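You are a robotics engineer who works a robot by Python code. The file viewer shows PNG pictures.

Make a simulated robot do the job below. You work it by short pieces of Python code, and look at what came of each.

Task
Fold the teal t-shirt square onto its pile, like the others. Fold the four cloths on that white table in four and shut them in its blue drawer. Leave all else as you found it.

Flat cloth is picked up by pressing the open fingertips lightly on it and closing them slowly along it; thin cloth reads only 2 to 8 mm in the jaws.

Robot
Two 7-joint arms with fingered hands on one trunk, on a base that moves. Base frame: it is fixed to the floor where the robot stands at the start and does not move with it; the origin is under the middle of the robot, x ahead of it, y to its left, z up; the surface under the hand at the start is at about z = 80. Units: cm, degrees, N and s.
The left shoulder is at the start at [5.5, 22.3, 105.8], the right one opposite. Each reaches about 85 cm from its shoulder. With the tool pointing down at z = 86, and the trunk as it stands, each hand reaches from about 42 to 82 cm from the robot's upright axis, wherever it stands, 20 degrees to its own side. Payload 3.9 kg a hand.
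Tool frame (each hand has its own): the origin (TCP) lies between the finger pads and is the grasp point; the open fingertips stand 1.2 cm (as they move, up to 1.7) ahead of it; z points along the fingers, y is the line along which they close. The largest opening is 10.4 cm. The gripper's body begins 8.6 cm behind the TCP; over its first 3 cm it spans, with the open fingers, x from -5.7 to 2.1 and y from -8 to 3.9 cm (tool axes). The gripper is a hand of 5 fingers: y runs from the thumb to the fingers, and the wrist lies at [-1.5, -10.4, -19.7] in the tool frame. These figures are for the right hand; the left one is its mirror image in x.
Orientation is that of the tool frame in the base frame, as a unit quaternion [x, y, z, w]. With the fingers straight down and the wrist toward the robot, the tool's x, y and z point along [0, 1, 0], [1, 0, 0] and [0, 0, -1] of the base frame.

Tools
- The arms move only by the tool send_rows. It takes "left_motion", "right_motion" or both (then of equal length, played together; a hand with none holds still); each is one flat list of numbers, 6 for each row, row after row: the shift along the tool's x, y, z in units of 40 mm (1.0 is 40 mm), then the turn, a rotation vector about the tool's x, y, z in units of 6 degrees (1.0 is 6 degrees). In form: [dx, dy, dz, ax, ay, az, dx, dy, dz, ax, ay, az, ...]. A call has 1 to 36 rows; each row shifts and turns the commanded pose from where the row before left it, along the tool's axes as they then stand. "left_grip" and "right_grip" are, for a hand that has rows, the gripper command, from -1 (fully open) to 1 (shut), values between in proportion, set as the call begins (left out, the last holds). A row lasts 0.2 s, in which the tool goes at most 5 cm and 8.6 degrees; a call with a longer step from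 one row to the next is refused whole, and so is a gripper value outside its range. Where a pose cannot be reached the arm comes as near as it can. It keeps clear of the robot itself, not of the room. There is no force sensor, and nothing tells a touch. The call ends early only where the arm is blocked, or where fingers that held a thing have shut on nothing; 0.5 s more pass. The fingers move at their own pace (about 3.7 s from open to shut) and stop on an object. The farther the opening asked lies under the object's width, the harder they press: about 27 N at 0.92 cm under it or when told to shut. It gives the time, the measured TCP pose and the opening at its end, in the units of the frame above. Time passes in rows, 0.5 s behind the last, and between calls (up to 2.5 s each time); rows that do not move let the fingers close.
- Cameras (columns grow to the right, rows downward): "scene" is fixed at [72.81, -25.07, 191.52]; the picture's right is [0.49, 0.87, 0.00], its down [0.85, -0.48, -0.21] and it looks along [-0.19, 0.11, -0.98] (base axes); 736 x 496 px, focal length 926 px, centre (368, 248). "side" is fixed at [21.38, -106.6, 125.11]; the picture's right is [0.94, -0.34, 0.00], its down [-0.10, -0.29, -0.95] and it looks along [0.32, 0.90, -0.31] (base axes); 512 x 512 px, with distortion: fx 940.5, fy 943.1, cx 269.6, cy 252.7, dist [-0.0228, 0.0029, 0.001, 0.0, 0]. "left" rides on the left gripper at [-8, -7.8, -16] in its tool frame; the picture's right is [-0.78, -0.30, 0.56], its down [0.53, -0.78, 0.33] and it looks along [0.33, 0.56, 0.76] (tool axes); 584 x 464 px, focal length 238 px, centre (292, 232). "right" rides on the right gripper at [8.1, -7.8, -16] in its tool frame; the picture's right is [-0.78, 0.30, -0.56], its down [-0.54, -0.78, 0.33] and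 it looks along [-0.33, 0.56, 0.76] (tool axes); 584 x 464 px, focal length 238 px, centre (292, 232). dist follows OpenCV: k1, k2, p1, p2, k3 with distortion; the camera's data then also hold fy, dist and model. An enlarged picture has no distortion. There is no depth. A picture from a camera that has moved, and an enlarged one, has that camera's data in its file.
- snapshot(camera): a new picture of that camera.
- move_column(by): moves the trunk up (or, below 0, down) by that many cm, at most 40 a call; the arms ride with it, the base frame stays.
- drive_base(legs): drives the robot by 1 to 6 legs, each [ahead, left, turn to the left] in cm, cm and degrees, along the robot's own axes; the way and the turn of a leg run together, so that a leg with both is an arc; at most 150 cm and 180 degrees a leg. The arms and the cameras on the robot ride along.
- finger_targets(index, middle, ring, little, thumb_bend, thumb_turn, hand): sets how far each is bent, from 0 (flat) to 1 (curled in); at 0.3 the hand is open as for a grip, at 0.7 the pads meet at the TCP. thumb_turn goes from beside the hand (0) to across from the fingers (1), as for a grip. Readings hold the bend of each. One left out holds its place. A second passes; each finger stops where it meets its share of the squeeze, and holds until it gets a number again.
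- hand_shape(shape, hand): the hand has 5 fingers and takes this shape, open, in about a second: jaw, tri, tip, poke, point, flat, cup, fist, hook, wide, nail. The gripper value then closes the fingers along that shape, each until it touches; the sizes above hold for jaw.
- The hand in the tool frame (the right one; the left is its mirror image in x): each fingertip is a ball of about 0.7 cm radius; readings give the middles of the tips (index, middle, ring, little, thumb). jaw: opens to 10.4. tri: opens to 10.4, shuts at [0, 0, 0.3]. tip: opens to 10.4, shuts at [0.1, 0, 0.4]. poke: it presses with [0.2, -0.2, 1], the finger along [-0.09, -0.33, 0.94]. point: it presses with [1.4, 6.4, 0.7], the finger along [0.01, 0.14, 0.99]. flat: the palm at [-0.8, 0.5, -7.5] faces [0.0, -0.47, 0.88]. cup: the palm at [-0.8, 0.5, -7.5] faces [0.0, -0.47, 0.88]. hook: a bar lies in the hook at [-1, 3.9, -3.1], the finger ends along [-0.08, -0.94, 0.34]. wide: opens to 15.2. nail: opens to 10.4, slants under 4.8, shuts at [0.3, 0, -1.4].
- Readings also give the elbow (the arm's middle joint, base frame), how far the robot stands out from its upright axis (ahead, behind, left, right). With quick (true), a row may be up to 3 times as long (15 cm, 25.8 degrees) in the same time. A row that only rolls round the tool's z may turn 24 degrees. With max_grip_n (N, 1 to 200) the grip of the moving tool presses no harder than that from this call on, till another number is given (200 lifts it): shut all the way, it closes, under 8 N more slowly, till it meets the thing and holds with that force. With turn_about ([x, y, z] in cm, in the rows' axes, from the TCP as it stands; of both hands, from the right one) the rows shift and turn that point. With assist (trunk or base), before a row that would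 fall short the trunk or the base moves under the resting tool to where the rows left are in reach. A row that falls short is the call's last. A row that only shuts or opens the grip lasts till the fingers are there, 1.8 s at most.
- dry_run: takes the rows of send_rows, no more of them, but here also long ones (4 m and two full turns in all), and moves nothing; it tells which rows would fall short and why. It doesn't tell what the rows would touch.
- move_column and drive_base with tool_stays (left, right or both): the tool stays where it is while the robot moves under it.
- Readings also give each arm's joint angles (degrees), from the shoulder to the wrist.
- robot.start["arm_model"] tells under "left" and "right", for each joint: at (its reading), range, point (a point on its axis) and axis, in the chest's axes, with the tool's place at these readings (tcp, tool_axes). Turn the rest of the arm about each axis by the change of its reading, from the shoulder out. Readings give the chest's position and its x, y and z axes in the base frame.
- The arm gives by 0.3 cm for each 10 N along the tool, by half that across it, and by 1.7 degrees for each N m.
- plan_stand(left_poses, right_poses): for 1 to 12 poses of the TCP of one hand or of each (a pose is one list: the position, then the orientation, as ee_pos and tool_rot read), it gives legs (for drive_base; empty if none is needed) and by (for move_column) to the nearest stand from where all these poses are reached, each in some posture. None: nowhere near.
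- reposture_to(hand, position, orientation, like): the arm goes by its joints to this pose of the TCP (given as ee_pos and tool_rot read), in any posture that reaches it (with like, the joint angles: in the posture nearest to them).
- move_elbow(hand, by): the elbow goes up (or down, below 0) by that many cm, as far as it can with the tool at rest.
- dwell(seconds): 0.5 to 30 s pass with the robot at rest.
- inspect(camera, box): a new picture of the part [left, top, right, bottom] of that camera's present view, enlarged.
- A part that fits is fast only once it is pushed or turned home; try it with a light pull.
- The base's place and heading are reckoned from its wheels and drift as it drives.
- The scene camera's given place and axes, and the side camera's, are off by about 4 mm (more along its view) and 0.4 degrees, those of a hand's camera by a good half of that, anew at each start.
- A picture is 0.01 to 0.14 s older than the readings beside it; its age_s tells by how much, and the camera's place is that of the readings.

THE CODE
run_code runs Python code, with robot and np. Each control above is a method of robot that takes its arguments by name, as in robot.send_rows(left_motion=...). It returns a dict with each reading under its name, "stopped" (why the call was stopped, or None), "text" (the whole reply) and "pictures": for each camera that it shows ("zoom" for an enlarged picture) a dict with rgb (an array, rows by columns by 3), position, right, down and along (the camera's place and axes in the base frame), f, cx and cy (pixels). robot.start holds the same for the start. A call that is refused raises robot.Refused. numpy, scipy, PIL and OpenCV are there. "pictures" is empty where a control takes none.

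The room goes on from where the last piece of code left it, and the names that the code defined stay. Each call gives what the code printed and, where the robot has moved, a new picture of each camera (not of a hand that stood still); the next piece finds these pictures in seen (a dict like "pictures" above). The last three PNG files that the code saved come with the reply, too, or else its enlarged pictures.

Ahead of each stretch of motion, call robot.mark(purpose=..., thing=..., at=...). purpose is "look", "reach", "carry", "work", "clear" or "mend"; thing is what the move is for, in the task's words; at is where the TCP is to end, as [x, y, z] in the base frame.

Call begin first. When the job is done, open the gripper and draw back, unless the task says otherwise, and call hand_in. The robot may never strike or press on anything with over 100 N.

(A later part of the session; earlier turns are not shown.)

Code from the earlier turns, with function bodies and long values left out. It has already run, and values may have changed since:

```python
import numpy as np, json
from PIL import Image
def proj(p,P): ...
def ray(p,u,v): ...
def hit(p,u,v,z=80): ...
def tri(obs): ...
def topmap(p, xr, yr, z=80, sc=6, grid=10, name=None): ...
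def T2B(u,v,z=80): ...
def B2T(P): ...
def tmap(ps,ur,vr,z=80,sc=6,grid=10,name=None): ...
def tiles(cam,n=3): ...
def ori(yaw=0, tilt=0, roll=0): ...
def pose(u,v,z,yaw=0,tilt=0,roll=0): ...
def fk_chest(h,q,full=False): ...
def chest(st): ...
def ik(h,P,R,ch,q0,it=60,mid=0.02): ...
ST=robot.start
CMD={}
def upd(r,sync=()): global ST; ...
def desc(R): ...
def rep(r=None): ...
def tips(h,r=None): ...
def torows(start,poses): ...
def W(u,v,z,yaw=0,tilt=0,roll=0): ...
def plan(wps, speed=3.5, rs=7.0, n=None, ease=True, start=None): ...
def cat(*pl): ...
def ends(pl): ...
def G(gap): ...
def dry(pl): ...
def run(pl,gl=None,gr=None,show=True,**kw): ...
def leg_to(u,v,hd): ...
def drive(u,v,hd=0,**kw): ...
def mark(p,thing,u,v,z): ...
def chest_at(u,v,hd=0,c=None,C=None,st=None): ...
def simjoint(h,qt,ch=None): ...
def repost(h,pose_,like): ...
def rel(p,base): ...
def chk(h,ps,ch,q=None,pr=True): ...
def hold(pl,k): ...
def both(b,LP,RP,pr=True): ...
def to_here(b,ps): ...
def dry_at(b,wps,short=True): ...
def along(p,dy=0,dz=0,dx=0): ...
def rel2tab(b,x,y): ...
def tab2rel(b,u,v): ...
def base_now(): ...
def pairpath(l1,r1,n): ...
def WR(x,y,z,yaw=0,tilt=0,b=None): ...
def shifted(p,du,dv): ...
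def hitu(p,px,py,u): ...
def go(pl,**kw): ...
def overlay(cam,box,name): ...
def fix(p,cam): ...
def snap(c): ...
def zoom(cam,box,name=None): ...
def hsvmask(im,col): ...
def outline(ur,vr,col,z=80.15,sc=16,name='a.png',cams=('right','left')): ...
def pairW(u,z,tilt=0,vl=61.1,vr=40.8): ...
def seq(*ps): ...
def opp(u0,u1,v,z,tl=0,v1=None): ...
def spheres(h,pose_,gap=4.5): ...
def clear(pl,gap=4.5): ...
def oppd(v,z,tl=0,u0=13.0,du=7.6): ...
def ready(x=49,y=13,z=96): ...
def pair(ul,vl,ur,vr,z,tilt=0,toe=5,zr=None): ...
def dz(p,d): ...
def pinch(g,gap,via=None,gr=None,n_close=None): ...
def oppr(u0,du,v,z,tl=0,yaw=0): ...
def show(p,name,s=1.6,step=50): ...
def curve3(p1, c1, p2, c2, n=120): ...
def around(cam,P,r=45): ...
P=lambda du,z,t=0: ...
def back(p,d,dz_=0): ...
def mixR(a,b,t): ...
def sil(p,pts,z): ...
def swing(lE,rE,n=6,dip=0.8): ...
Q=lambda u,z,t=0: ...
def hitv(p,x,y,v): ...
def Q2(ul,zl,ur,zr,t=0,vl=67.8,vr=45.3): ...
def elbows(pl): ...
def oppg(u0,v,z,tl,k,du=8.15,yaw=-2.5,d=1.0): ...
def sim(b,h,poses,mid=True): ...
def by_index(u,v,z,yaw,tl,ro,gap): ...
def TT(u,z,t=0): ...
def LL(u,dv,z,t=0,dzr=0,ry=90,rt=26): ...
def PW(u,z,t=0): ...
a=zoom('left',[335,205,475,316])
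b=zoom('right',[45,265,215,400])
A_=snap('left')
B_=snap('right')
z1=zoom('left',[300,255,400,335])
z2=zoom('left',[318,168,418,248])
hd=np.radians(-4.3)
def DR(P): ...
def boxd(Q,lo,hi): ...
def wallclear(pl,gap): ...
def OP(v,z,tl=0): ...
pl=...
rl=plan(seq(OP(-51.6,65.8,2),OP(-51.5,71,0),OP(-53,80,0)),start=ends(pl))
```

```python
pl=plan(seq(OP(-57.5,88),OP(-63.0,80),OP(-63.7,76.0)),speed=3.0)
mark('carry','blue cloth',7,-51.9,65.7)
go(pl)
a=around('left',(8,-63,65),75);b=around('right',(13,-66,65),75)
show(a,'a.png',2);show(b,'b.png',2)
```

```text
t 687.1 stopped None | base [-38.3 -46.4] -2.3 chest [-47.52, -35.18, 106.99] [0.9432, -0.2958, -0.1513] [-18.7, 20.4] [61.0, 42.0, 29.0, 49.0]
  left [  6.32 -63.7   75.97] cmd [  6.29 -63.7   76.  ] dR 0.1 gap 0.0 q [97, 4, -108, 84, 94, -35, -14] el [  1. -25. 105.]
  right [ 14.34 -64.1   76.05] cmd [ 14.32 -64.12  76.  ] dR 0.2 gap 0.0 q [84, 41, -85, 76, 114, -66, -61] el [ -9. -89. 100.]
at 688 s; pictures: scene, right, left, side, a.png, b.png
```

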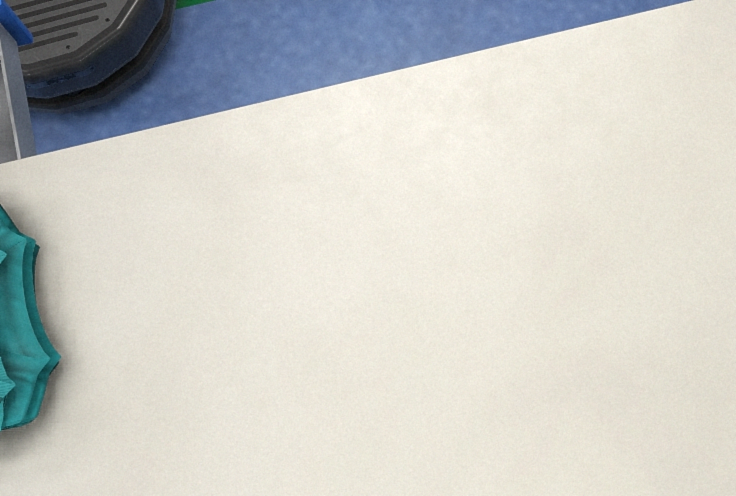

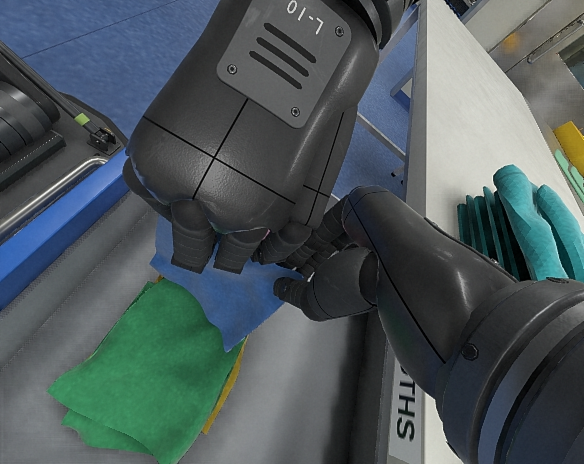

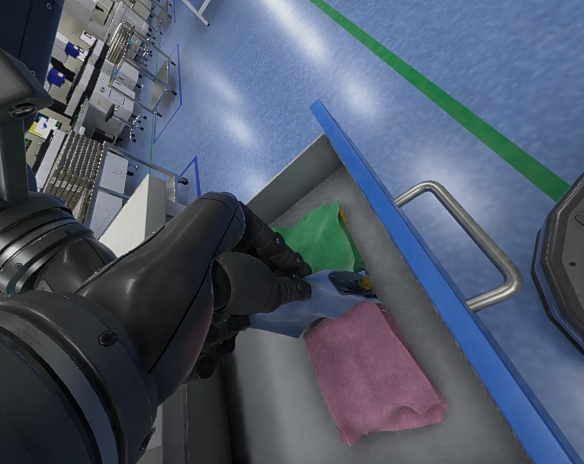

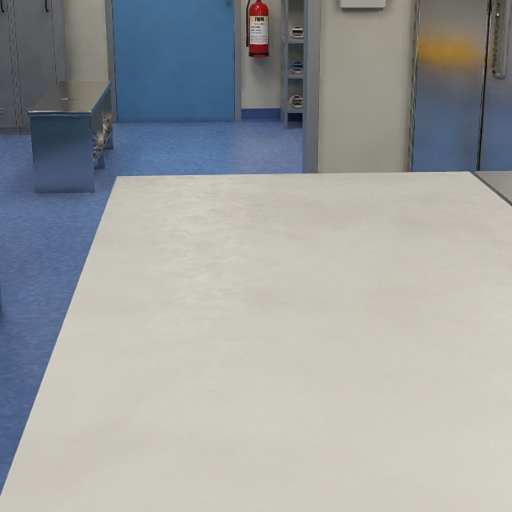

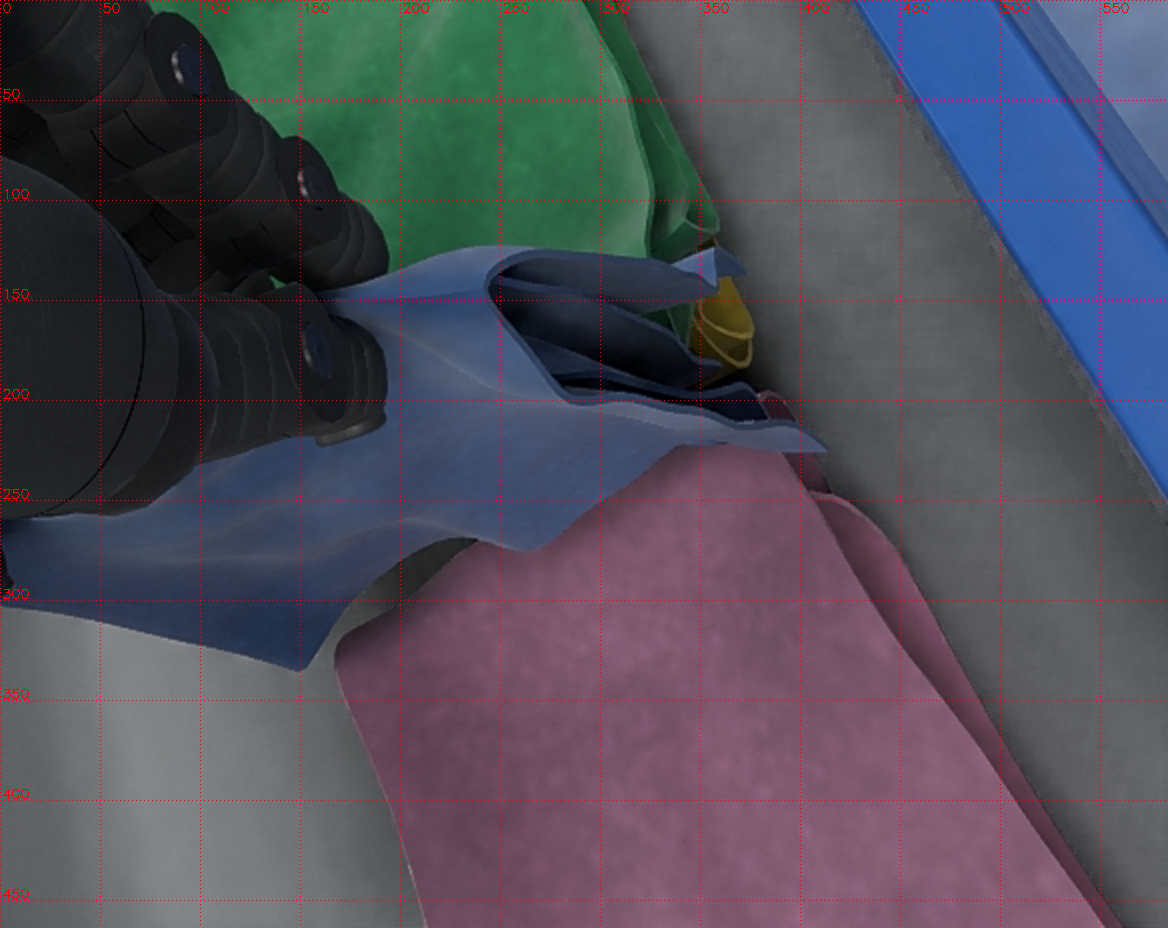

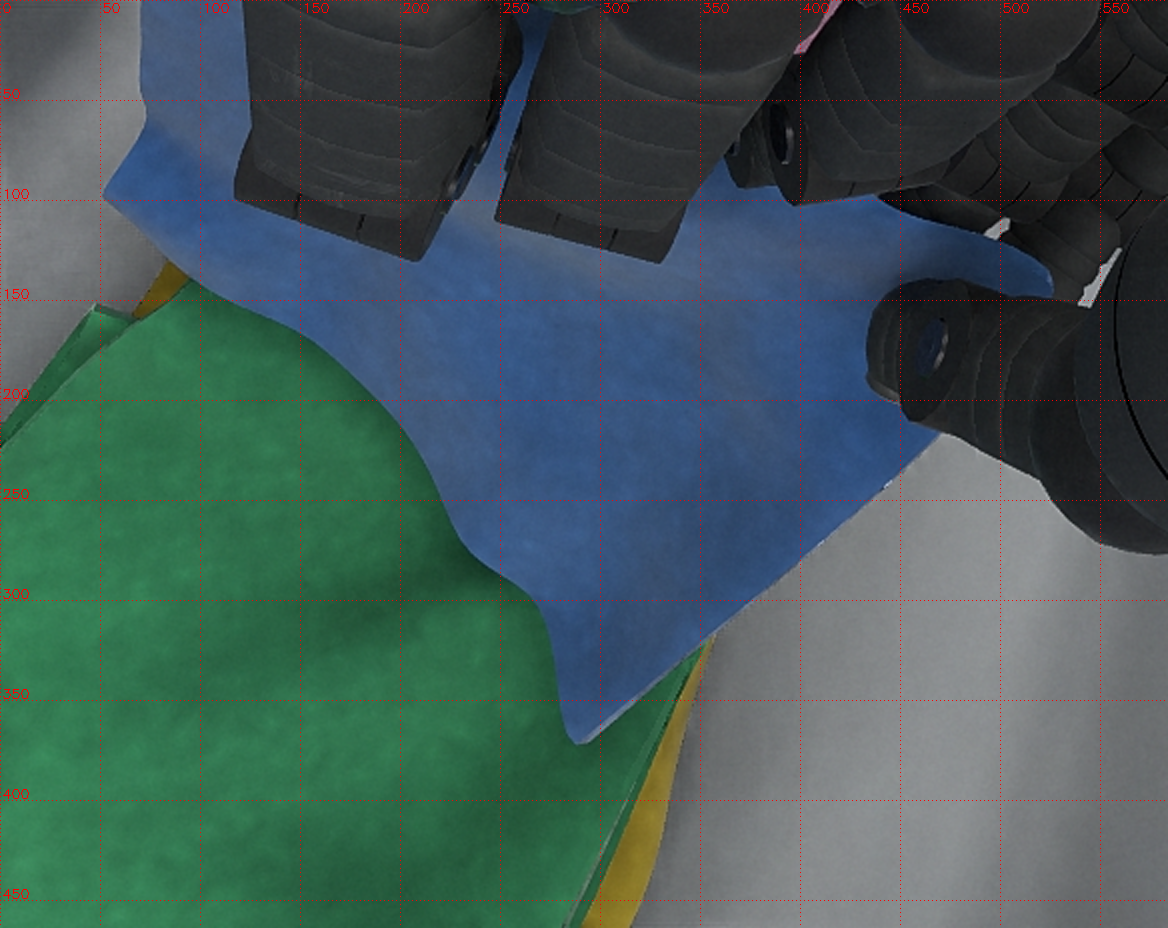

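```python
pl=plan(seq(OP(-63.2,74.6),OP(-60.8,72.3,1),OP(-55.5,68.3,2),OP(-51.8,65.7,3)),speed=2.2)
print(len(pl['left']),clear(pl,0.5).min(),wallclear(pl,0.5))
go(pl,show=False);print({h:B2T(ST[h+'_ee_pos']).round(2) for h in pl})
mark('clear','blue cloth',7,-52,80)
run(plan(seq(OP(-51.4,65.8,2)),n=4,ease=False),gl=2.4,gr=2.4,show=False)
pl=plan(seq(OP(-51.2,69,0),OP(-52,80,0)),speed=2.8);print(clear(pl,2.4).min(),wallclear(pl,2.4))
go(pl)
a=around('left',(10,-57,65),90);b=around('right',(10,-57,65),90)
show(a,'a.png',2);show(b,'b.png',2)
```

```text
9 1.2 [1.2 4.  3.9]
{'left': array([  6.99, -51.75,  65.71]), 'right': array([ 15.  , -52.16,  65.72])}
1.2 [1.4 4.1 4.1]
t 694.5 stopped None | base [-38.3 -46.4] -2.3 chest [-47.5, -35.06, 107.05] [0.9433, -0.296, -0.1505] [-18.7, 20.4] [62.0, 42.0, 41.0, 43.0]
  left [  6.96 -52.    80.05] cmd [  6.99 -52.    80.  ] dR 0.3 gap 2.32 q [103, 24, -107, 101, 99, -38, -22] el [ -1. -14. 108.]
  right [ 15.02 -52.44  80.05] cmd [ 15.03 -52.42  80.  ] dR 0.3 gap 2.59 q [88, 28, -85, 76, 111, -64, -47] el [ -5. -83. 101.]
at 695 s; pictures: scene, right, left, side, a.png, b.png
```

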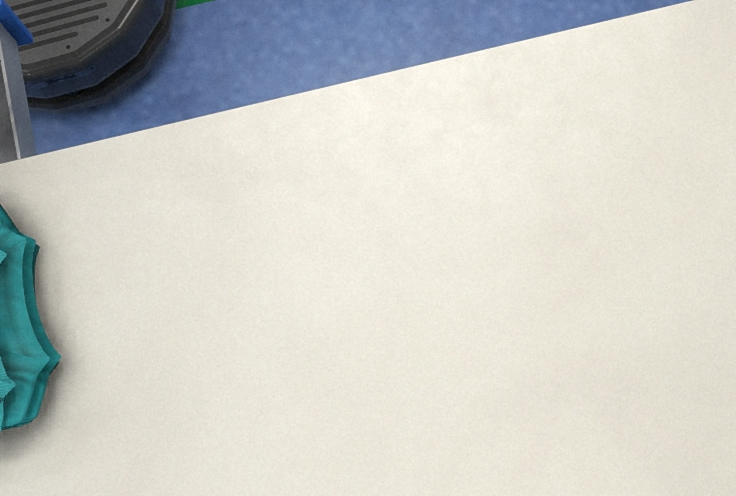

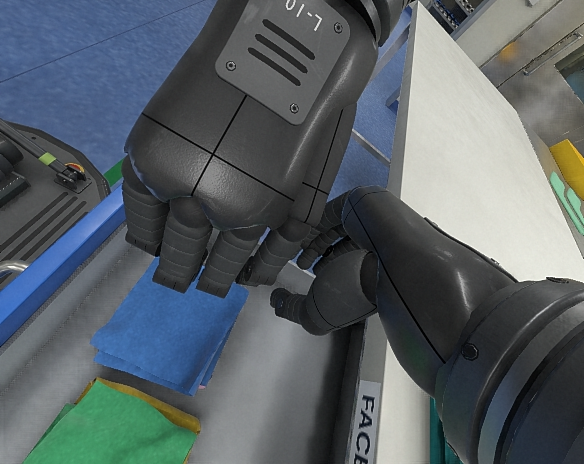

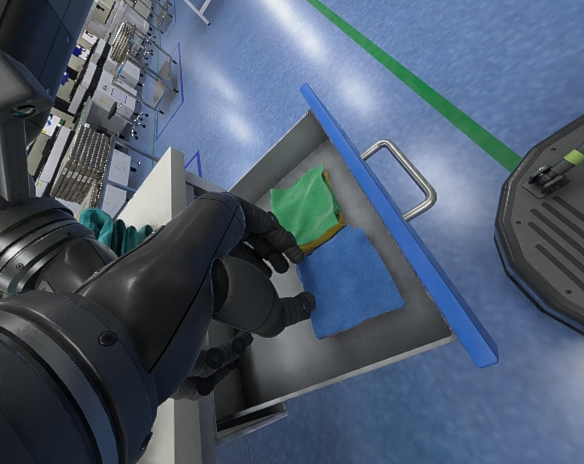

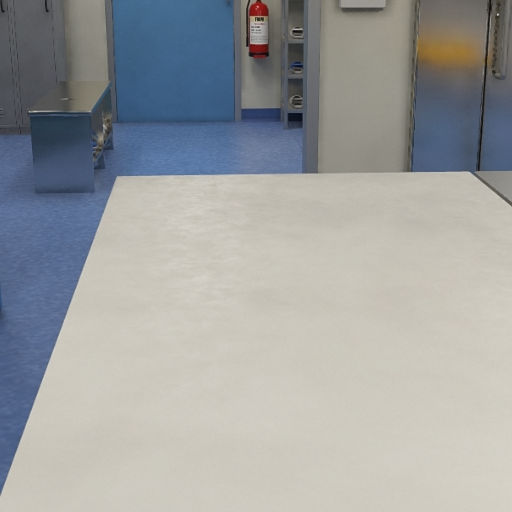

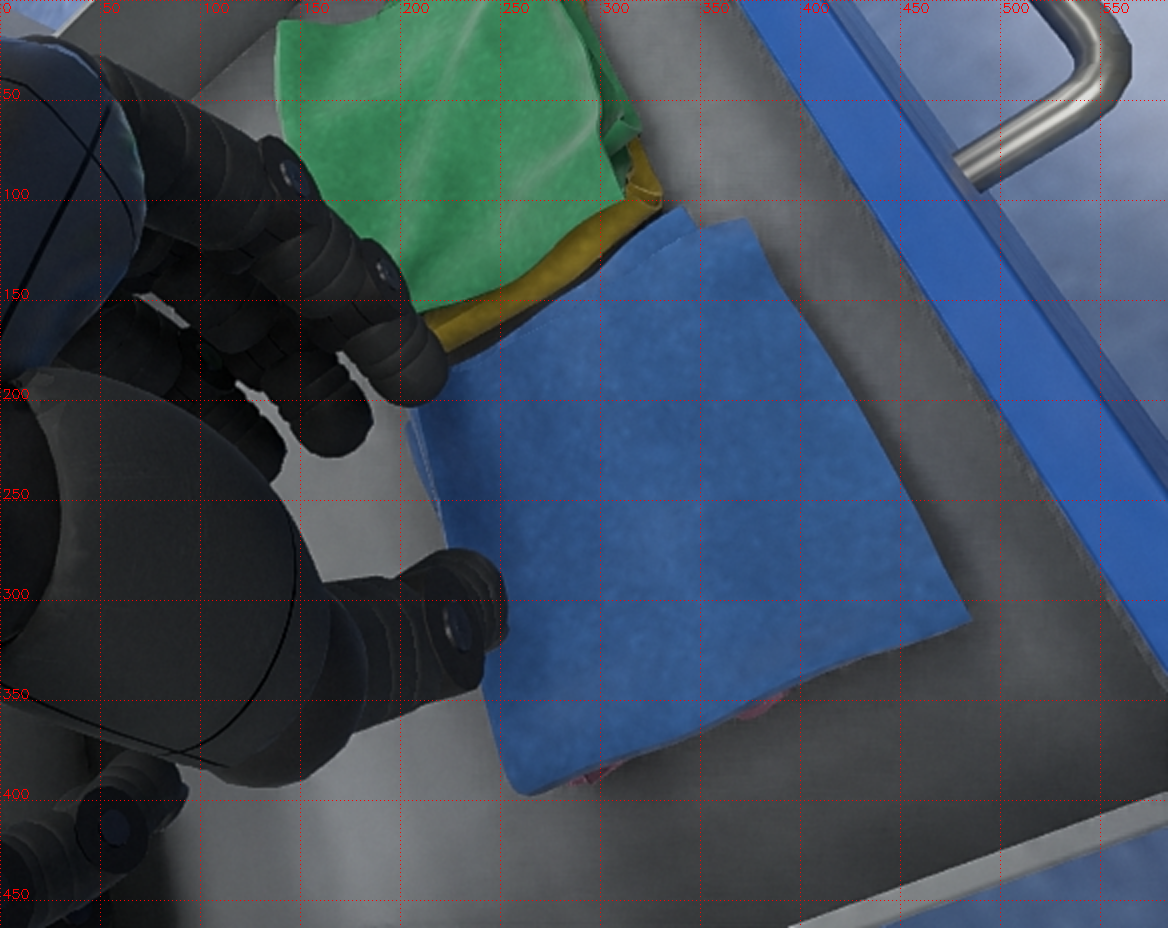

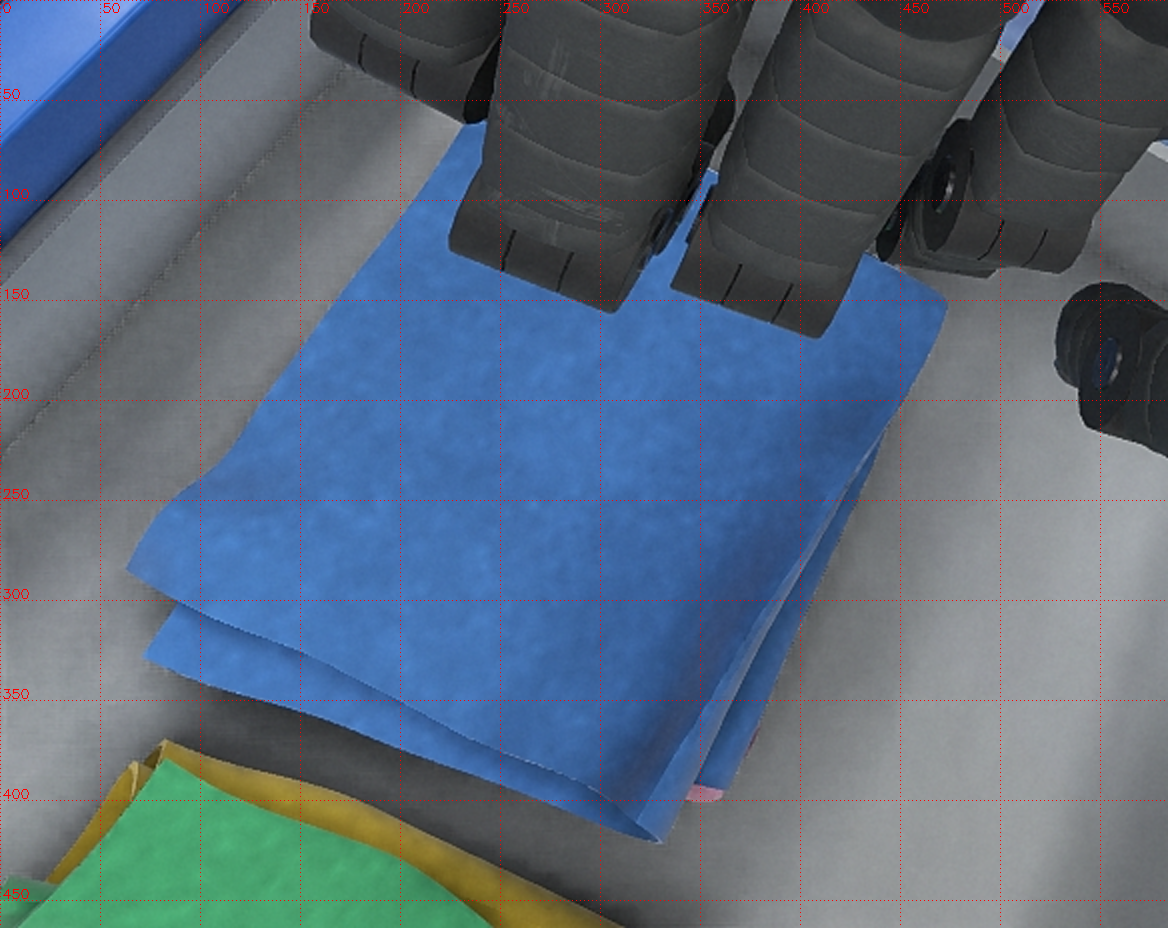

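```python
for nm,p,q in [('far-left',(265,398),(473,150)),('near-right top',(374,109),(63,285)),('near-right 2',(342,104),(73,328)),('green nl',(311,98),(82,381))]:
    X,e=tri([(a,*p),(b,*q)]);print(nm,B2T(X).round(1),e)
A2=snap('left');B2=snap('right')
hz=zoom('left',[335,125,470,232]);show(hz,'a.png',2)
oz=zoom('right',[300,250,480,464]);show(oz,'b.png',2)
lz=zoom('left',[150,350,294,464]);show(lz,'c.png',2)
```

```text
far-left [ 16.3 -50.4  64.5] [np.float64(0.16), np.float64(0.16)]
near-right top [  3.  -61.3  63. ] [np.float64(0.06), np.float64(0.06)]
near-right 2 [  4.2 -62.5  63.6] [np.float64(0.05), np.float64(0.05)]
green nl [  5.5 -63.9  64. ] [np.float64(0.06), np.float64(0.06)]
at 695 s; pictures: a.png, b.png, c.png
```

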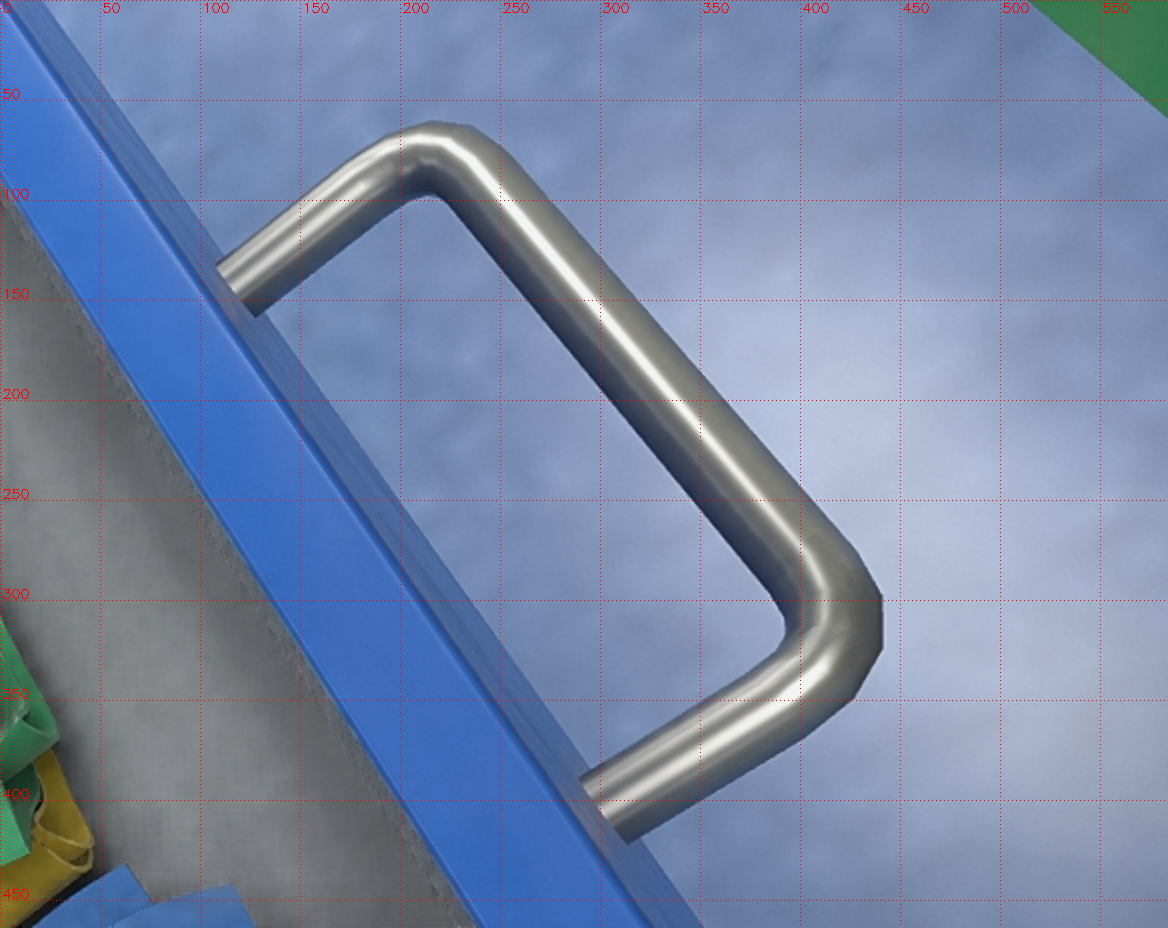

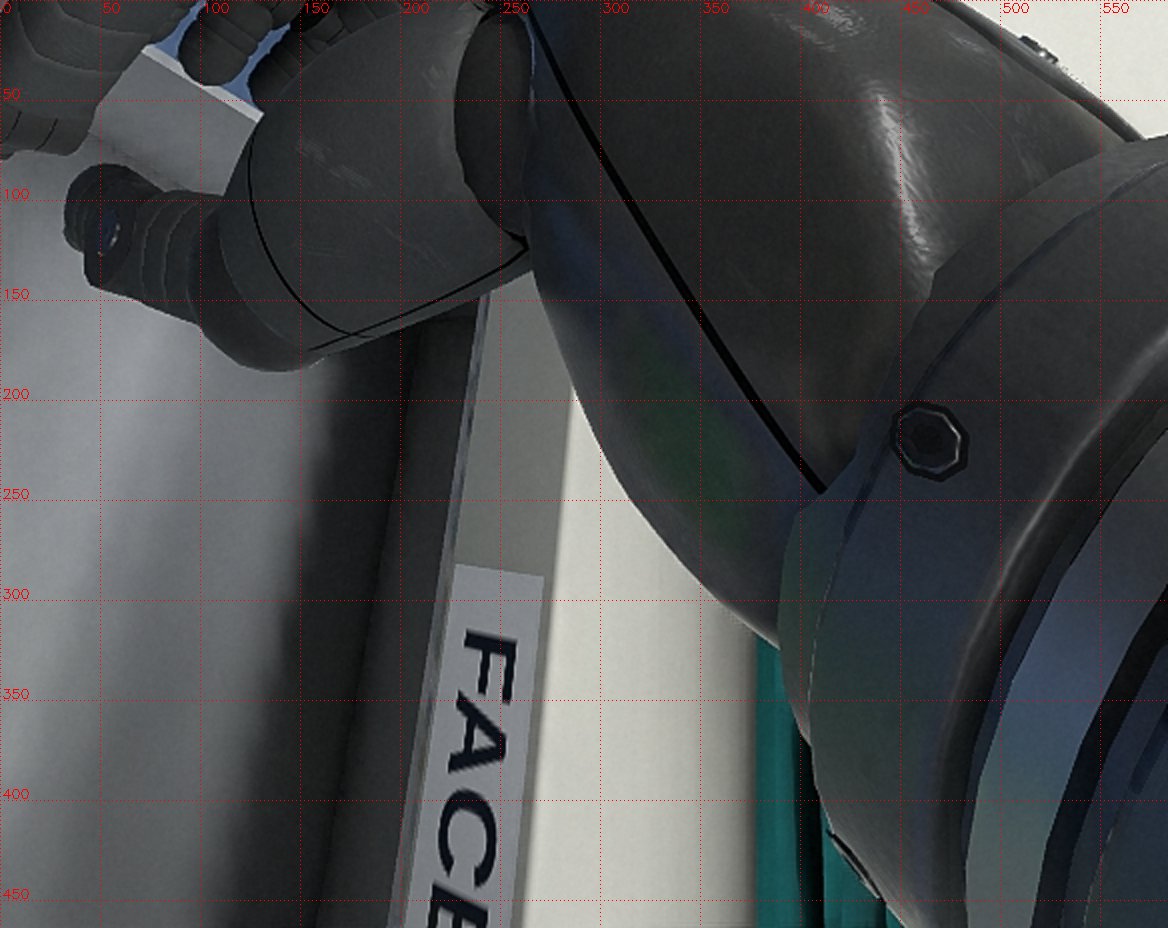

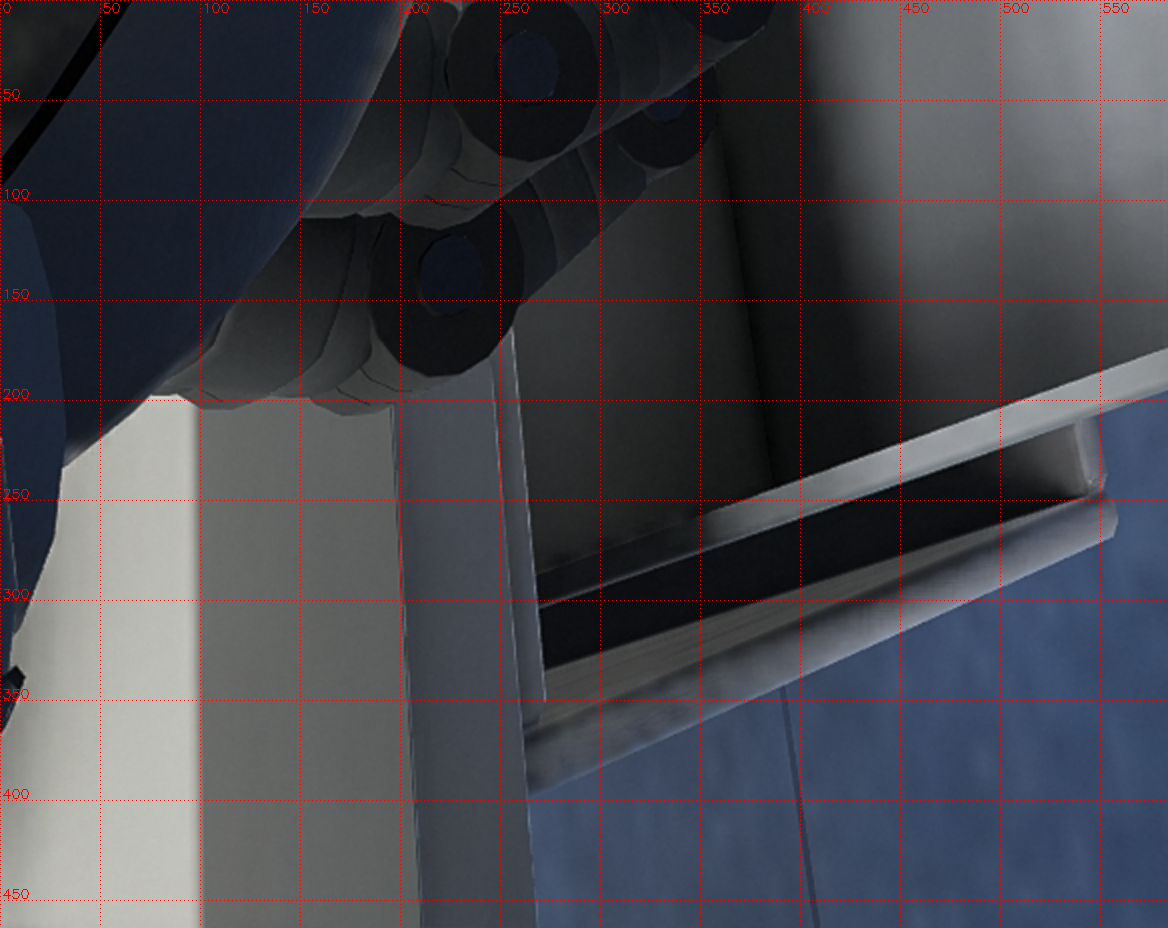

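```python
h1=B2T(hit(hz,258,115,65.7));h2=B2T(hit(hz,390,272,65.7));r1=B2T(hit(hz,118,146,65.7));r2=B2T(hit(hz,303,404,65.7))
print(h1,h2,r1,r2,np.degrees(np.arctan2(-(h2-h1)[0],(h2-h1)[1])),DR(np.array([h1,h2,r1,r2])))
print(tri([(hz,215,78),(A_,439,166)]),tri([(hz,416,312),(A_,481,210)]))
X,_=tri([(hz,215,78),(A_,439,166)]);print(B2T(X));X,_=tri([(hz,416,312),(A_,481,210)]);print(B2T(X))
# front of the drawer housing
for p in [(555,262),(549,242)]: print('housing',[DR(B2T(hit(lz,*p,z))).round(1).tolist() for z in (60,61,62)])
def DW(s,t,z,yaw=0,tilt=0,roll=0):
    c_,s_=np.cos(hd),np.sin(hd);return W(0.6+s*c_-t*s_,-44.75+s*s_+t*c_,z,np.degrees(hd)+yaw,tilt,roll)
hs=DR(np.array([h1,h2]))[:,0].mean();ht=DR(np.array([r1,r2]))[:,1].mean();print(hs,ht)
for tl in (50,35,25):
    g=DW(hs,ht+1.0,65.7,0,tl,0)
    p=plan({'right':[W(8,-60,87,55,10,4),W(-5,-64,82,15,tl-10,0),back(g,7),g]},speed=4,rs=8)
    print(tl,len(p['right']),dry(p)[:260]);elbows(p)
```

```text
[ -6.90337064 -66.28271099  65.7       ] [ -6.33294759 -59.08893644  65.7       ] [ -3.22787725 -69.1550185   65.7       ] [ -2.37915822 -57.35484519  65.7       ] -4.53372458608524 [[ -5.8677544  -22.03469246  65.7       ]
 [ -5.83831707 -14.81839783  65.7       ]
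 [ -1.98724507 -24.62333099  65.7       ]
 [ -2.02567704 -12.79273772  65.7       ]]
(array([-24.76778076, -64.66871852,  65.38984094]), [np.float64(0.08), np.float64(0.08)]) (array([-21.15460964, -54.17793258,  65.46248853]), [np.float64(0.12), np.float64(0.12)])
[ -6.94587877 -68.90022414  65.38984094]
[ -6.2096796  -57.82910831  65.46248853]
housing [[[29.0, 2.7, 60.0]], [[28.0, 2.6, 61.0]], [[27.1, 2.6, 62.0]]]
housing [[[29.0, 2.0, 60.0]], [[28.1, 2.0, 61.0]], [[27.2, 1.9, 62.0]]]
-5.853035733429923 -18.708034357167836
50 18 right hand would fall short: row 9, 10, 11, 12, 13, 14, 15 (row 9: joint 4 at its end (1 is at the shoulder); short by 1.9 cm and 6.0 degrees; another posture of the arm reaches the last pose; with assist the robot looks for a place from which the rows are in 
right lowest elbow [-42. -87.  81.] [-10.  37. -57. 115. -91. -66. 106.]
35 16 right hand would fall short: row 8, 9, 10, 11, 12, 13 (row 8: joint 4 at its end (1 is at the shoulder); short by 1.0 cm and 3.0 degrees; another posture of the arm reaches the last pose; with assist the robot looks for a place from which the rows are in reach
right lowest elbow [-44. -87.  81.] [-14.  37. -49. 126. -68. -60.  86.]
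25 16 right hand would fall short: row 9, 10, 11, 12, 13 (row 9: joint 4 at its end (1 is at the shoulder); short by 2.9 cm and 8.0 degrees; another posture of the arm reaches the last pose; with assist the robot looks for a place from which the rows are in reach)
r
right lowest elbow [-43. -86.  80.] [-13.  35. -44. 132. -50. -61.  71.]
at 695 s; pictures: scene, side
```

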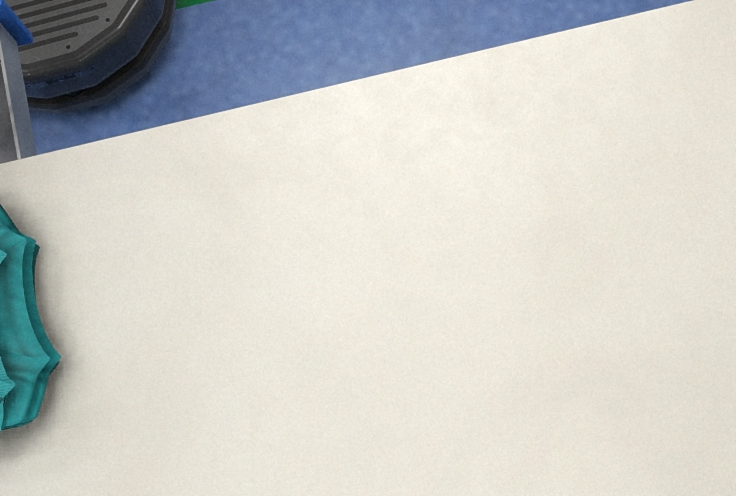

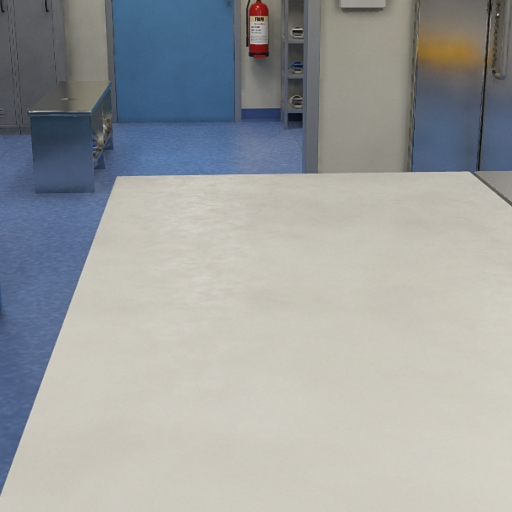

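```python
b0=base_now();print(b0)
for back_ in (9,12):
  bb=(b0[0]-back_,b0[1]+back_*0.04,b0[2])
  sh=np.array(T2B(-back_,back_*0.04,0))-np.array(T2B(0,0,0))
  st={h:(CMD[h][0]+sh,CMD[h][1]) for h in CMD}
  for tl in (50,42):
    g=DW(hs,ht+1.0,65.5,0,tl,0)
    wl=[DW(-2,2,84,-65,0,2),DW(2,12,88,-35,5,0),DW(4,16,90,-25,10,-5),DW(4,16,90,-25,10,-5)]
    wr=[DW(1,-14,80,62,12,4),DW(-7,-19,75,20,tl-12,0),back(g,5),g]
    p=plan({'left':wl,'right':wr},speed=4,rs=8,start=st)
    p2=plan({'right':[DW(hs+30.5,ht+1.0,65.5,0,50,0)]},start=ends(p),n=10)
    print(back_,tl,len(p['right']),clear(p,5).min(),dry_at(bb,{'left':p['left']})[:80],'|',dry_at(bb,{'right':p['right']+p2['right']})[:260])
```

```text
(np.float64(-38.2913736529108), np.float64(-46.3718330861868), np.float64(-2.3000000000000007))
9 50 16 -0.2 every row is in reach | every row is in reach
9 42 16 -0.2 every row is in reach | every row is in reach
12 50 16 -0.2 every row is in reach | every row is in reach
12 42 16 -0.2 every row is in reach | every row is in reach
at 695 s; pictures: scene, side
```

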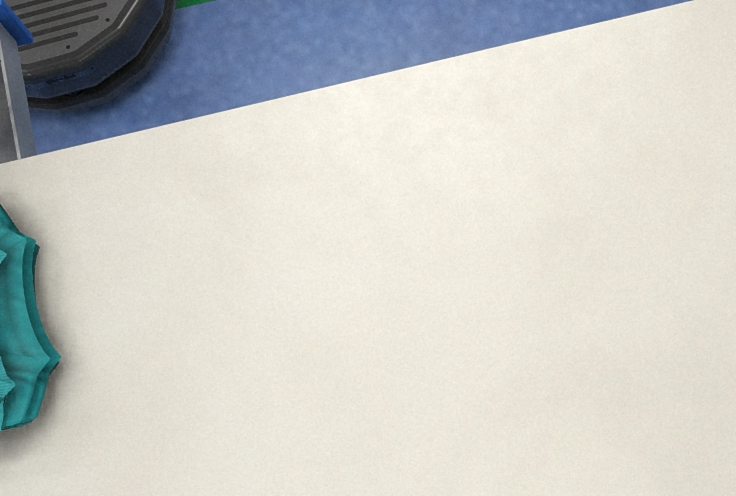

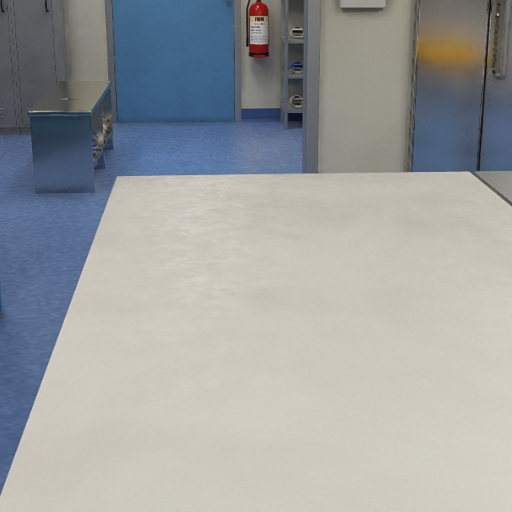

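```python
g=DW(hs,ht+1.0,65.5,0,48,0)
mark('reach','blue drawer',*B2T(g[0]))
r=drive(b0[0]-10,b0[1]+0.4,b0[2])
print([DR(B2T(CMD[h][0])).round(1) for h in CMD])
def panelclear(ps,gap,s0=0):
    m=[]
    for p in ps:
        S,r_=spheres('right',p,gap);Q=DR(np.array([B2T(x) for x in S]));m.append((boxd(Q,(s0-2,-42,58),(s0,3,72.5))-r_).min())
    return np.round(m,1)
wl=[DW(-4.5,-1,82,-72,0,3),DW(-2,9,86,-42,4,0),DW(0,15,89,-28,8,-4),DW(0,16,90,-25,10,-5)]
wr=[DW(4,-13,80,74,4,4),DW(-5,-18,77,32,24,2),DW(hs-4.2,ht+1,70.5,5,44,0),back(g,4)]
pl=plan({'left':wl,'right':wr},speed=4,rs=8)
print(len(pl['right']),clear(pl,4),panelclear(pl['right'],4),dry(pl)[:200]);elbows(pl)
```

```text
t 696.3 stopped None | base [-48.2 -45.8] -2.2 chest [-57.08, -32.05, 107.05] [0.9427, -0.2976, -0.1508] [-18.8, 20.3] [62.0, 42.0, 41.0, 43.0]
  left [ -3.07 -51.68  79.99] cmd [ -3.07 -51.68  79.99] dR 0.0 gap 2.32 q [103, 24, -107, 101, 99, -38, -22] el [-11. -13. 108.]
  right [  4.97 -52.14  80.01] cmd [  4.97 -52.14  80.01] dR 0.0 gap 2.59 q [88, 28, -85, 76, 111, -64, -47] el [-15. -83. 101.]
[array([[-3.1, -7.2, 80. ]]), array([[ 4.9, -7. , 80. ]])]
15 [ 1.5  2.6  5.5  8.5 10.6 13.  15.8 18.9 22.  24.7 27.2 29.7 32.2 34.1
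 35. ] [7.6 7.4 6.8 6.  5.4 4.8 4.4 4.7 4.3 3.9 3.9 4.3 4.8 4.6 3.9] every row is in reach
left fingertips at the last pose, as now bent (base frame): [[-5.0, -30.0, 90.0], [-3.8, -28.8, 89.8], [-2.5, -27.6, 90.1], [-1.5, -26.4, 91.1], [-7.3, -26.9, 89.3]]
right finger
left lowest elbow [-15.  -8.  97.] [ 76.  65. -61. 123.  67. -59.  33.]
right lowest elbow [-51. -84.  79.] [ -8.  32. -45. 118. -79. -53.  94.]
at 696 s; pictures: scene, right, left, side
```

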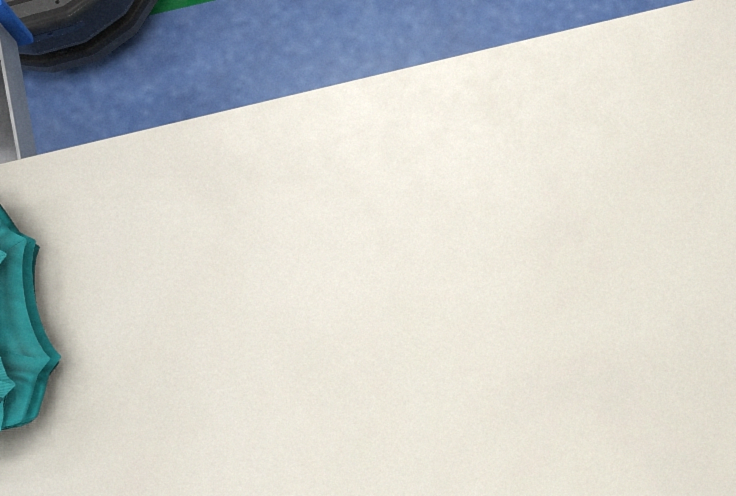

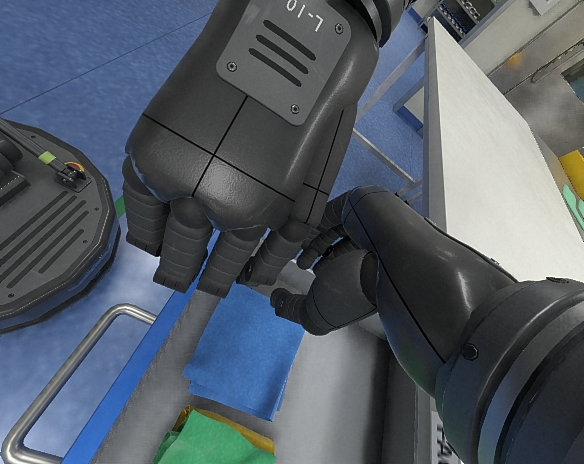

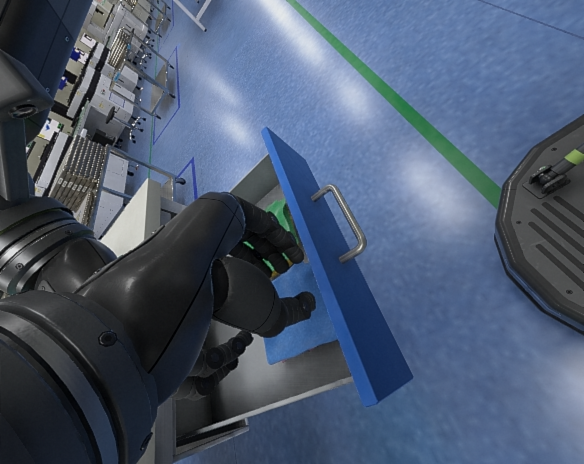

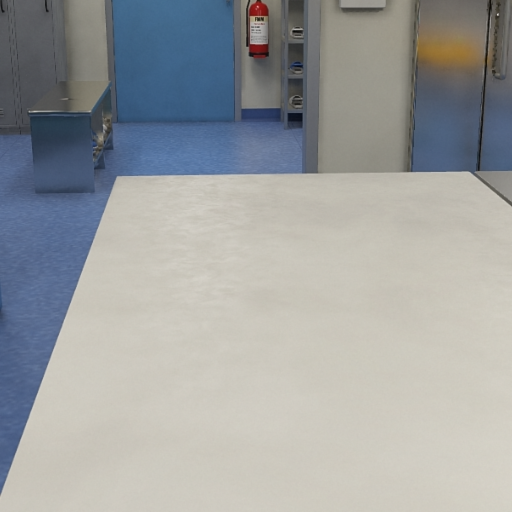

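```python
A3=snap('left');B3=snap('right')
for p,q in [((333,188),(11,440)),((362,243),(116,310))]:
    X,e=tri([(A3,*p),(B3,*q)]);print(DR(B2T(X)).round(2),e)
for p,q in [((312,198),(30,464)),((341,260),(155,318))]:
    print(DR(B2T(hit(A3,*p,65.5))).round(2))
go(pl,gl=3.0,gr=4.0)
a=snap('left');b=snap('right');show(a,'a.png',2);show(b,'b.png',2)
z=around('left',(10,-64,64),75);show(z,'c.png',2)
```

```text
[[ -6.14 -23.81  65.96]] [np.float64(0.04), np.float64(0.04)]
[[ -5.93 -13.33  65.82]] [np.float64(0.04), np.float64(0.04)]
[[ -2.1  -25.22  65.5 ]]
[[ -2.15 -12.98  65.5 ]]
t 700.5 stopped None | base [-48.2 -45.9] -2.2 chest [-57.34, -31.88, 107.11] [0.9431, -0.2979, -0.1474] [-18.8, 20.3] [56.0, 42.0, 59.0, 50.0]
  left [  1.71 -28.81  89.91] cmd [  1.8 -28.8  90. ] dR 0.2 gap 2.81 q [117, 66, -110, 123, 70, -41, 42] el [-27.   5. 111.]
  right [ -9.54 -61.71  68.12] cmd [ -9.53 -61.75  68.18] dR 0.2 gap 4.01 q [13, 42, -71, 118, -70, -73, 100] el [-42. -89.  81.]
at 701 s; pictures: scene, right, left, side, a.png, b.png, c.png
```

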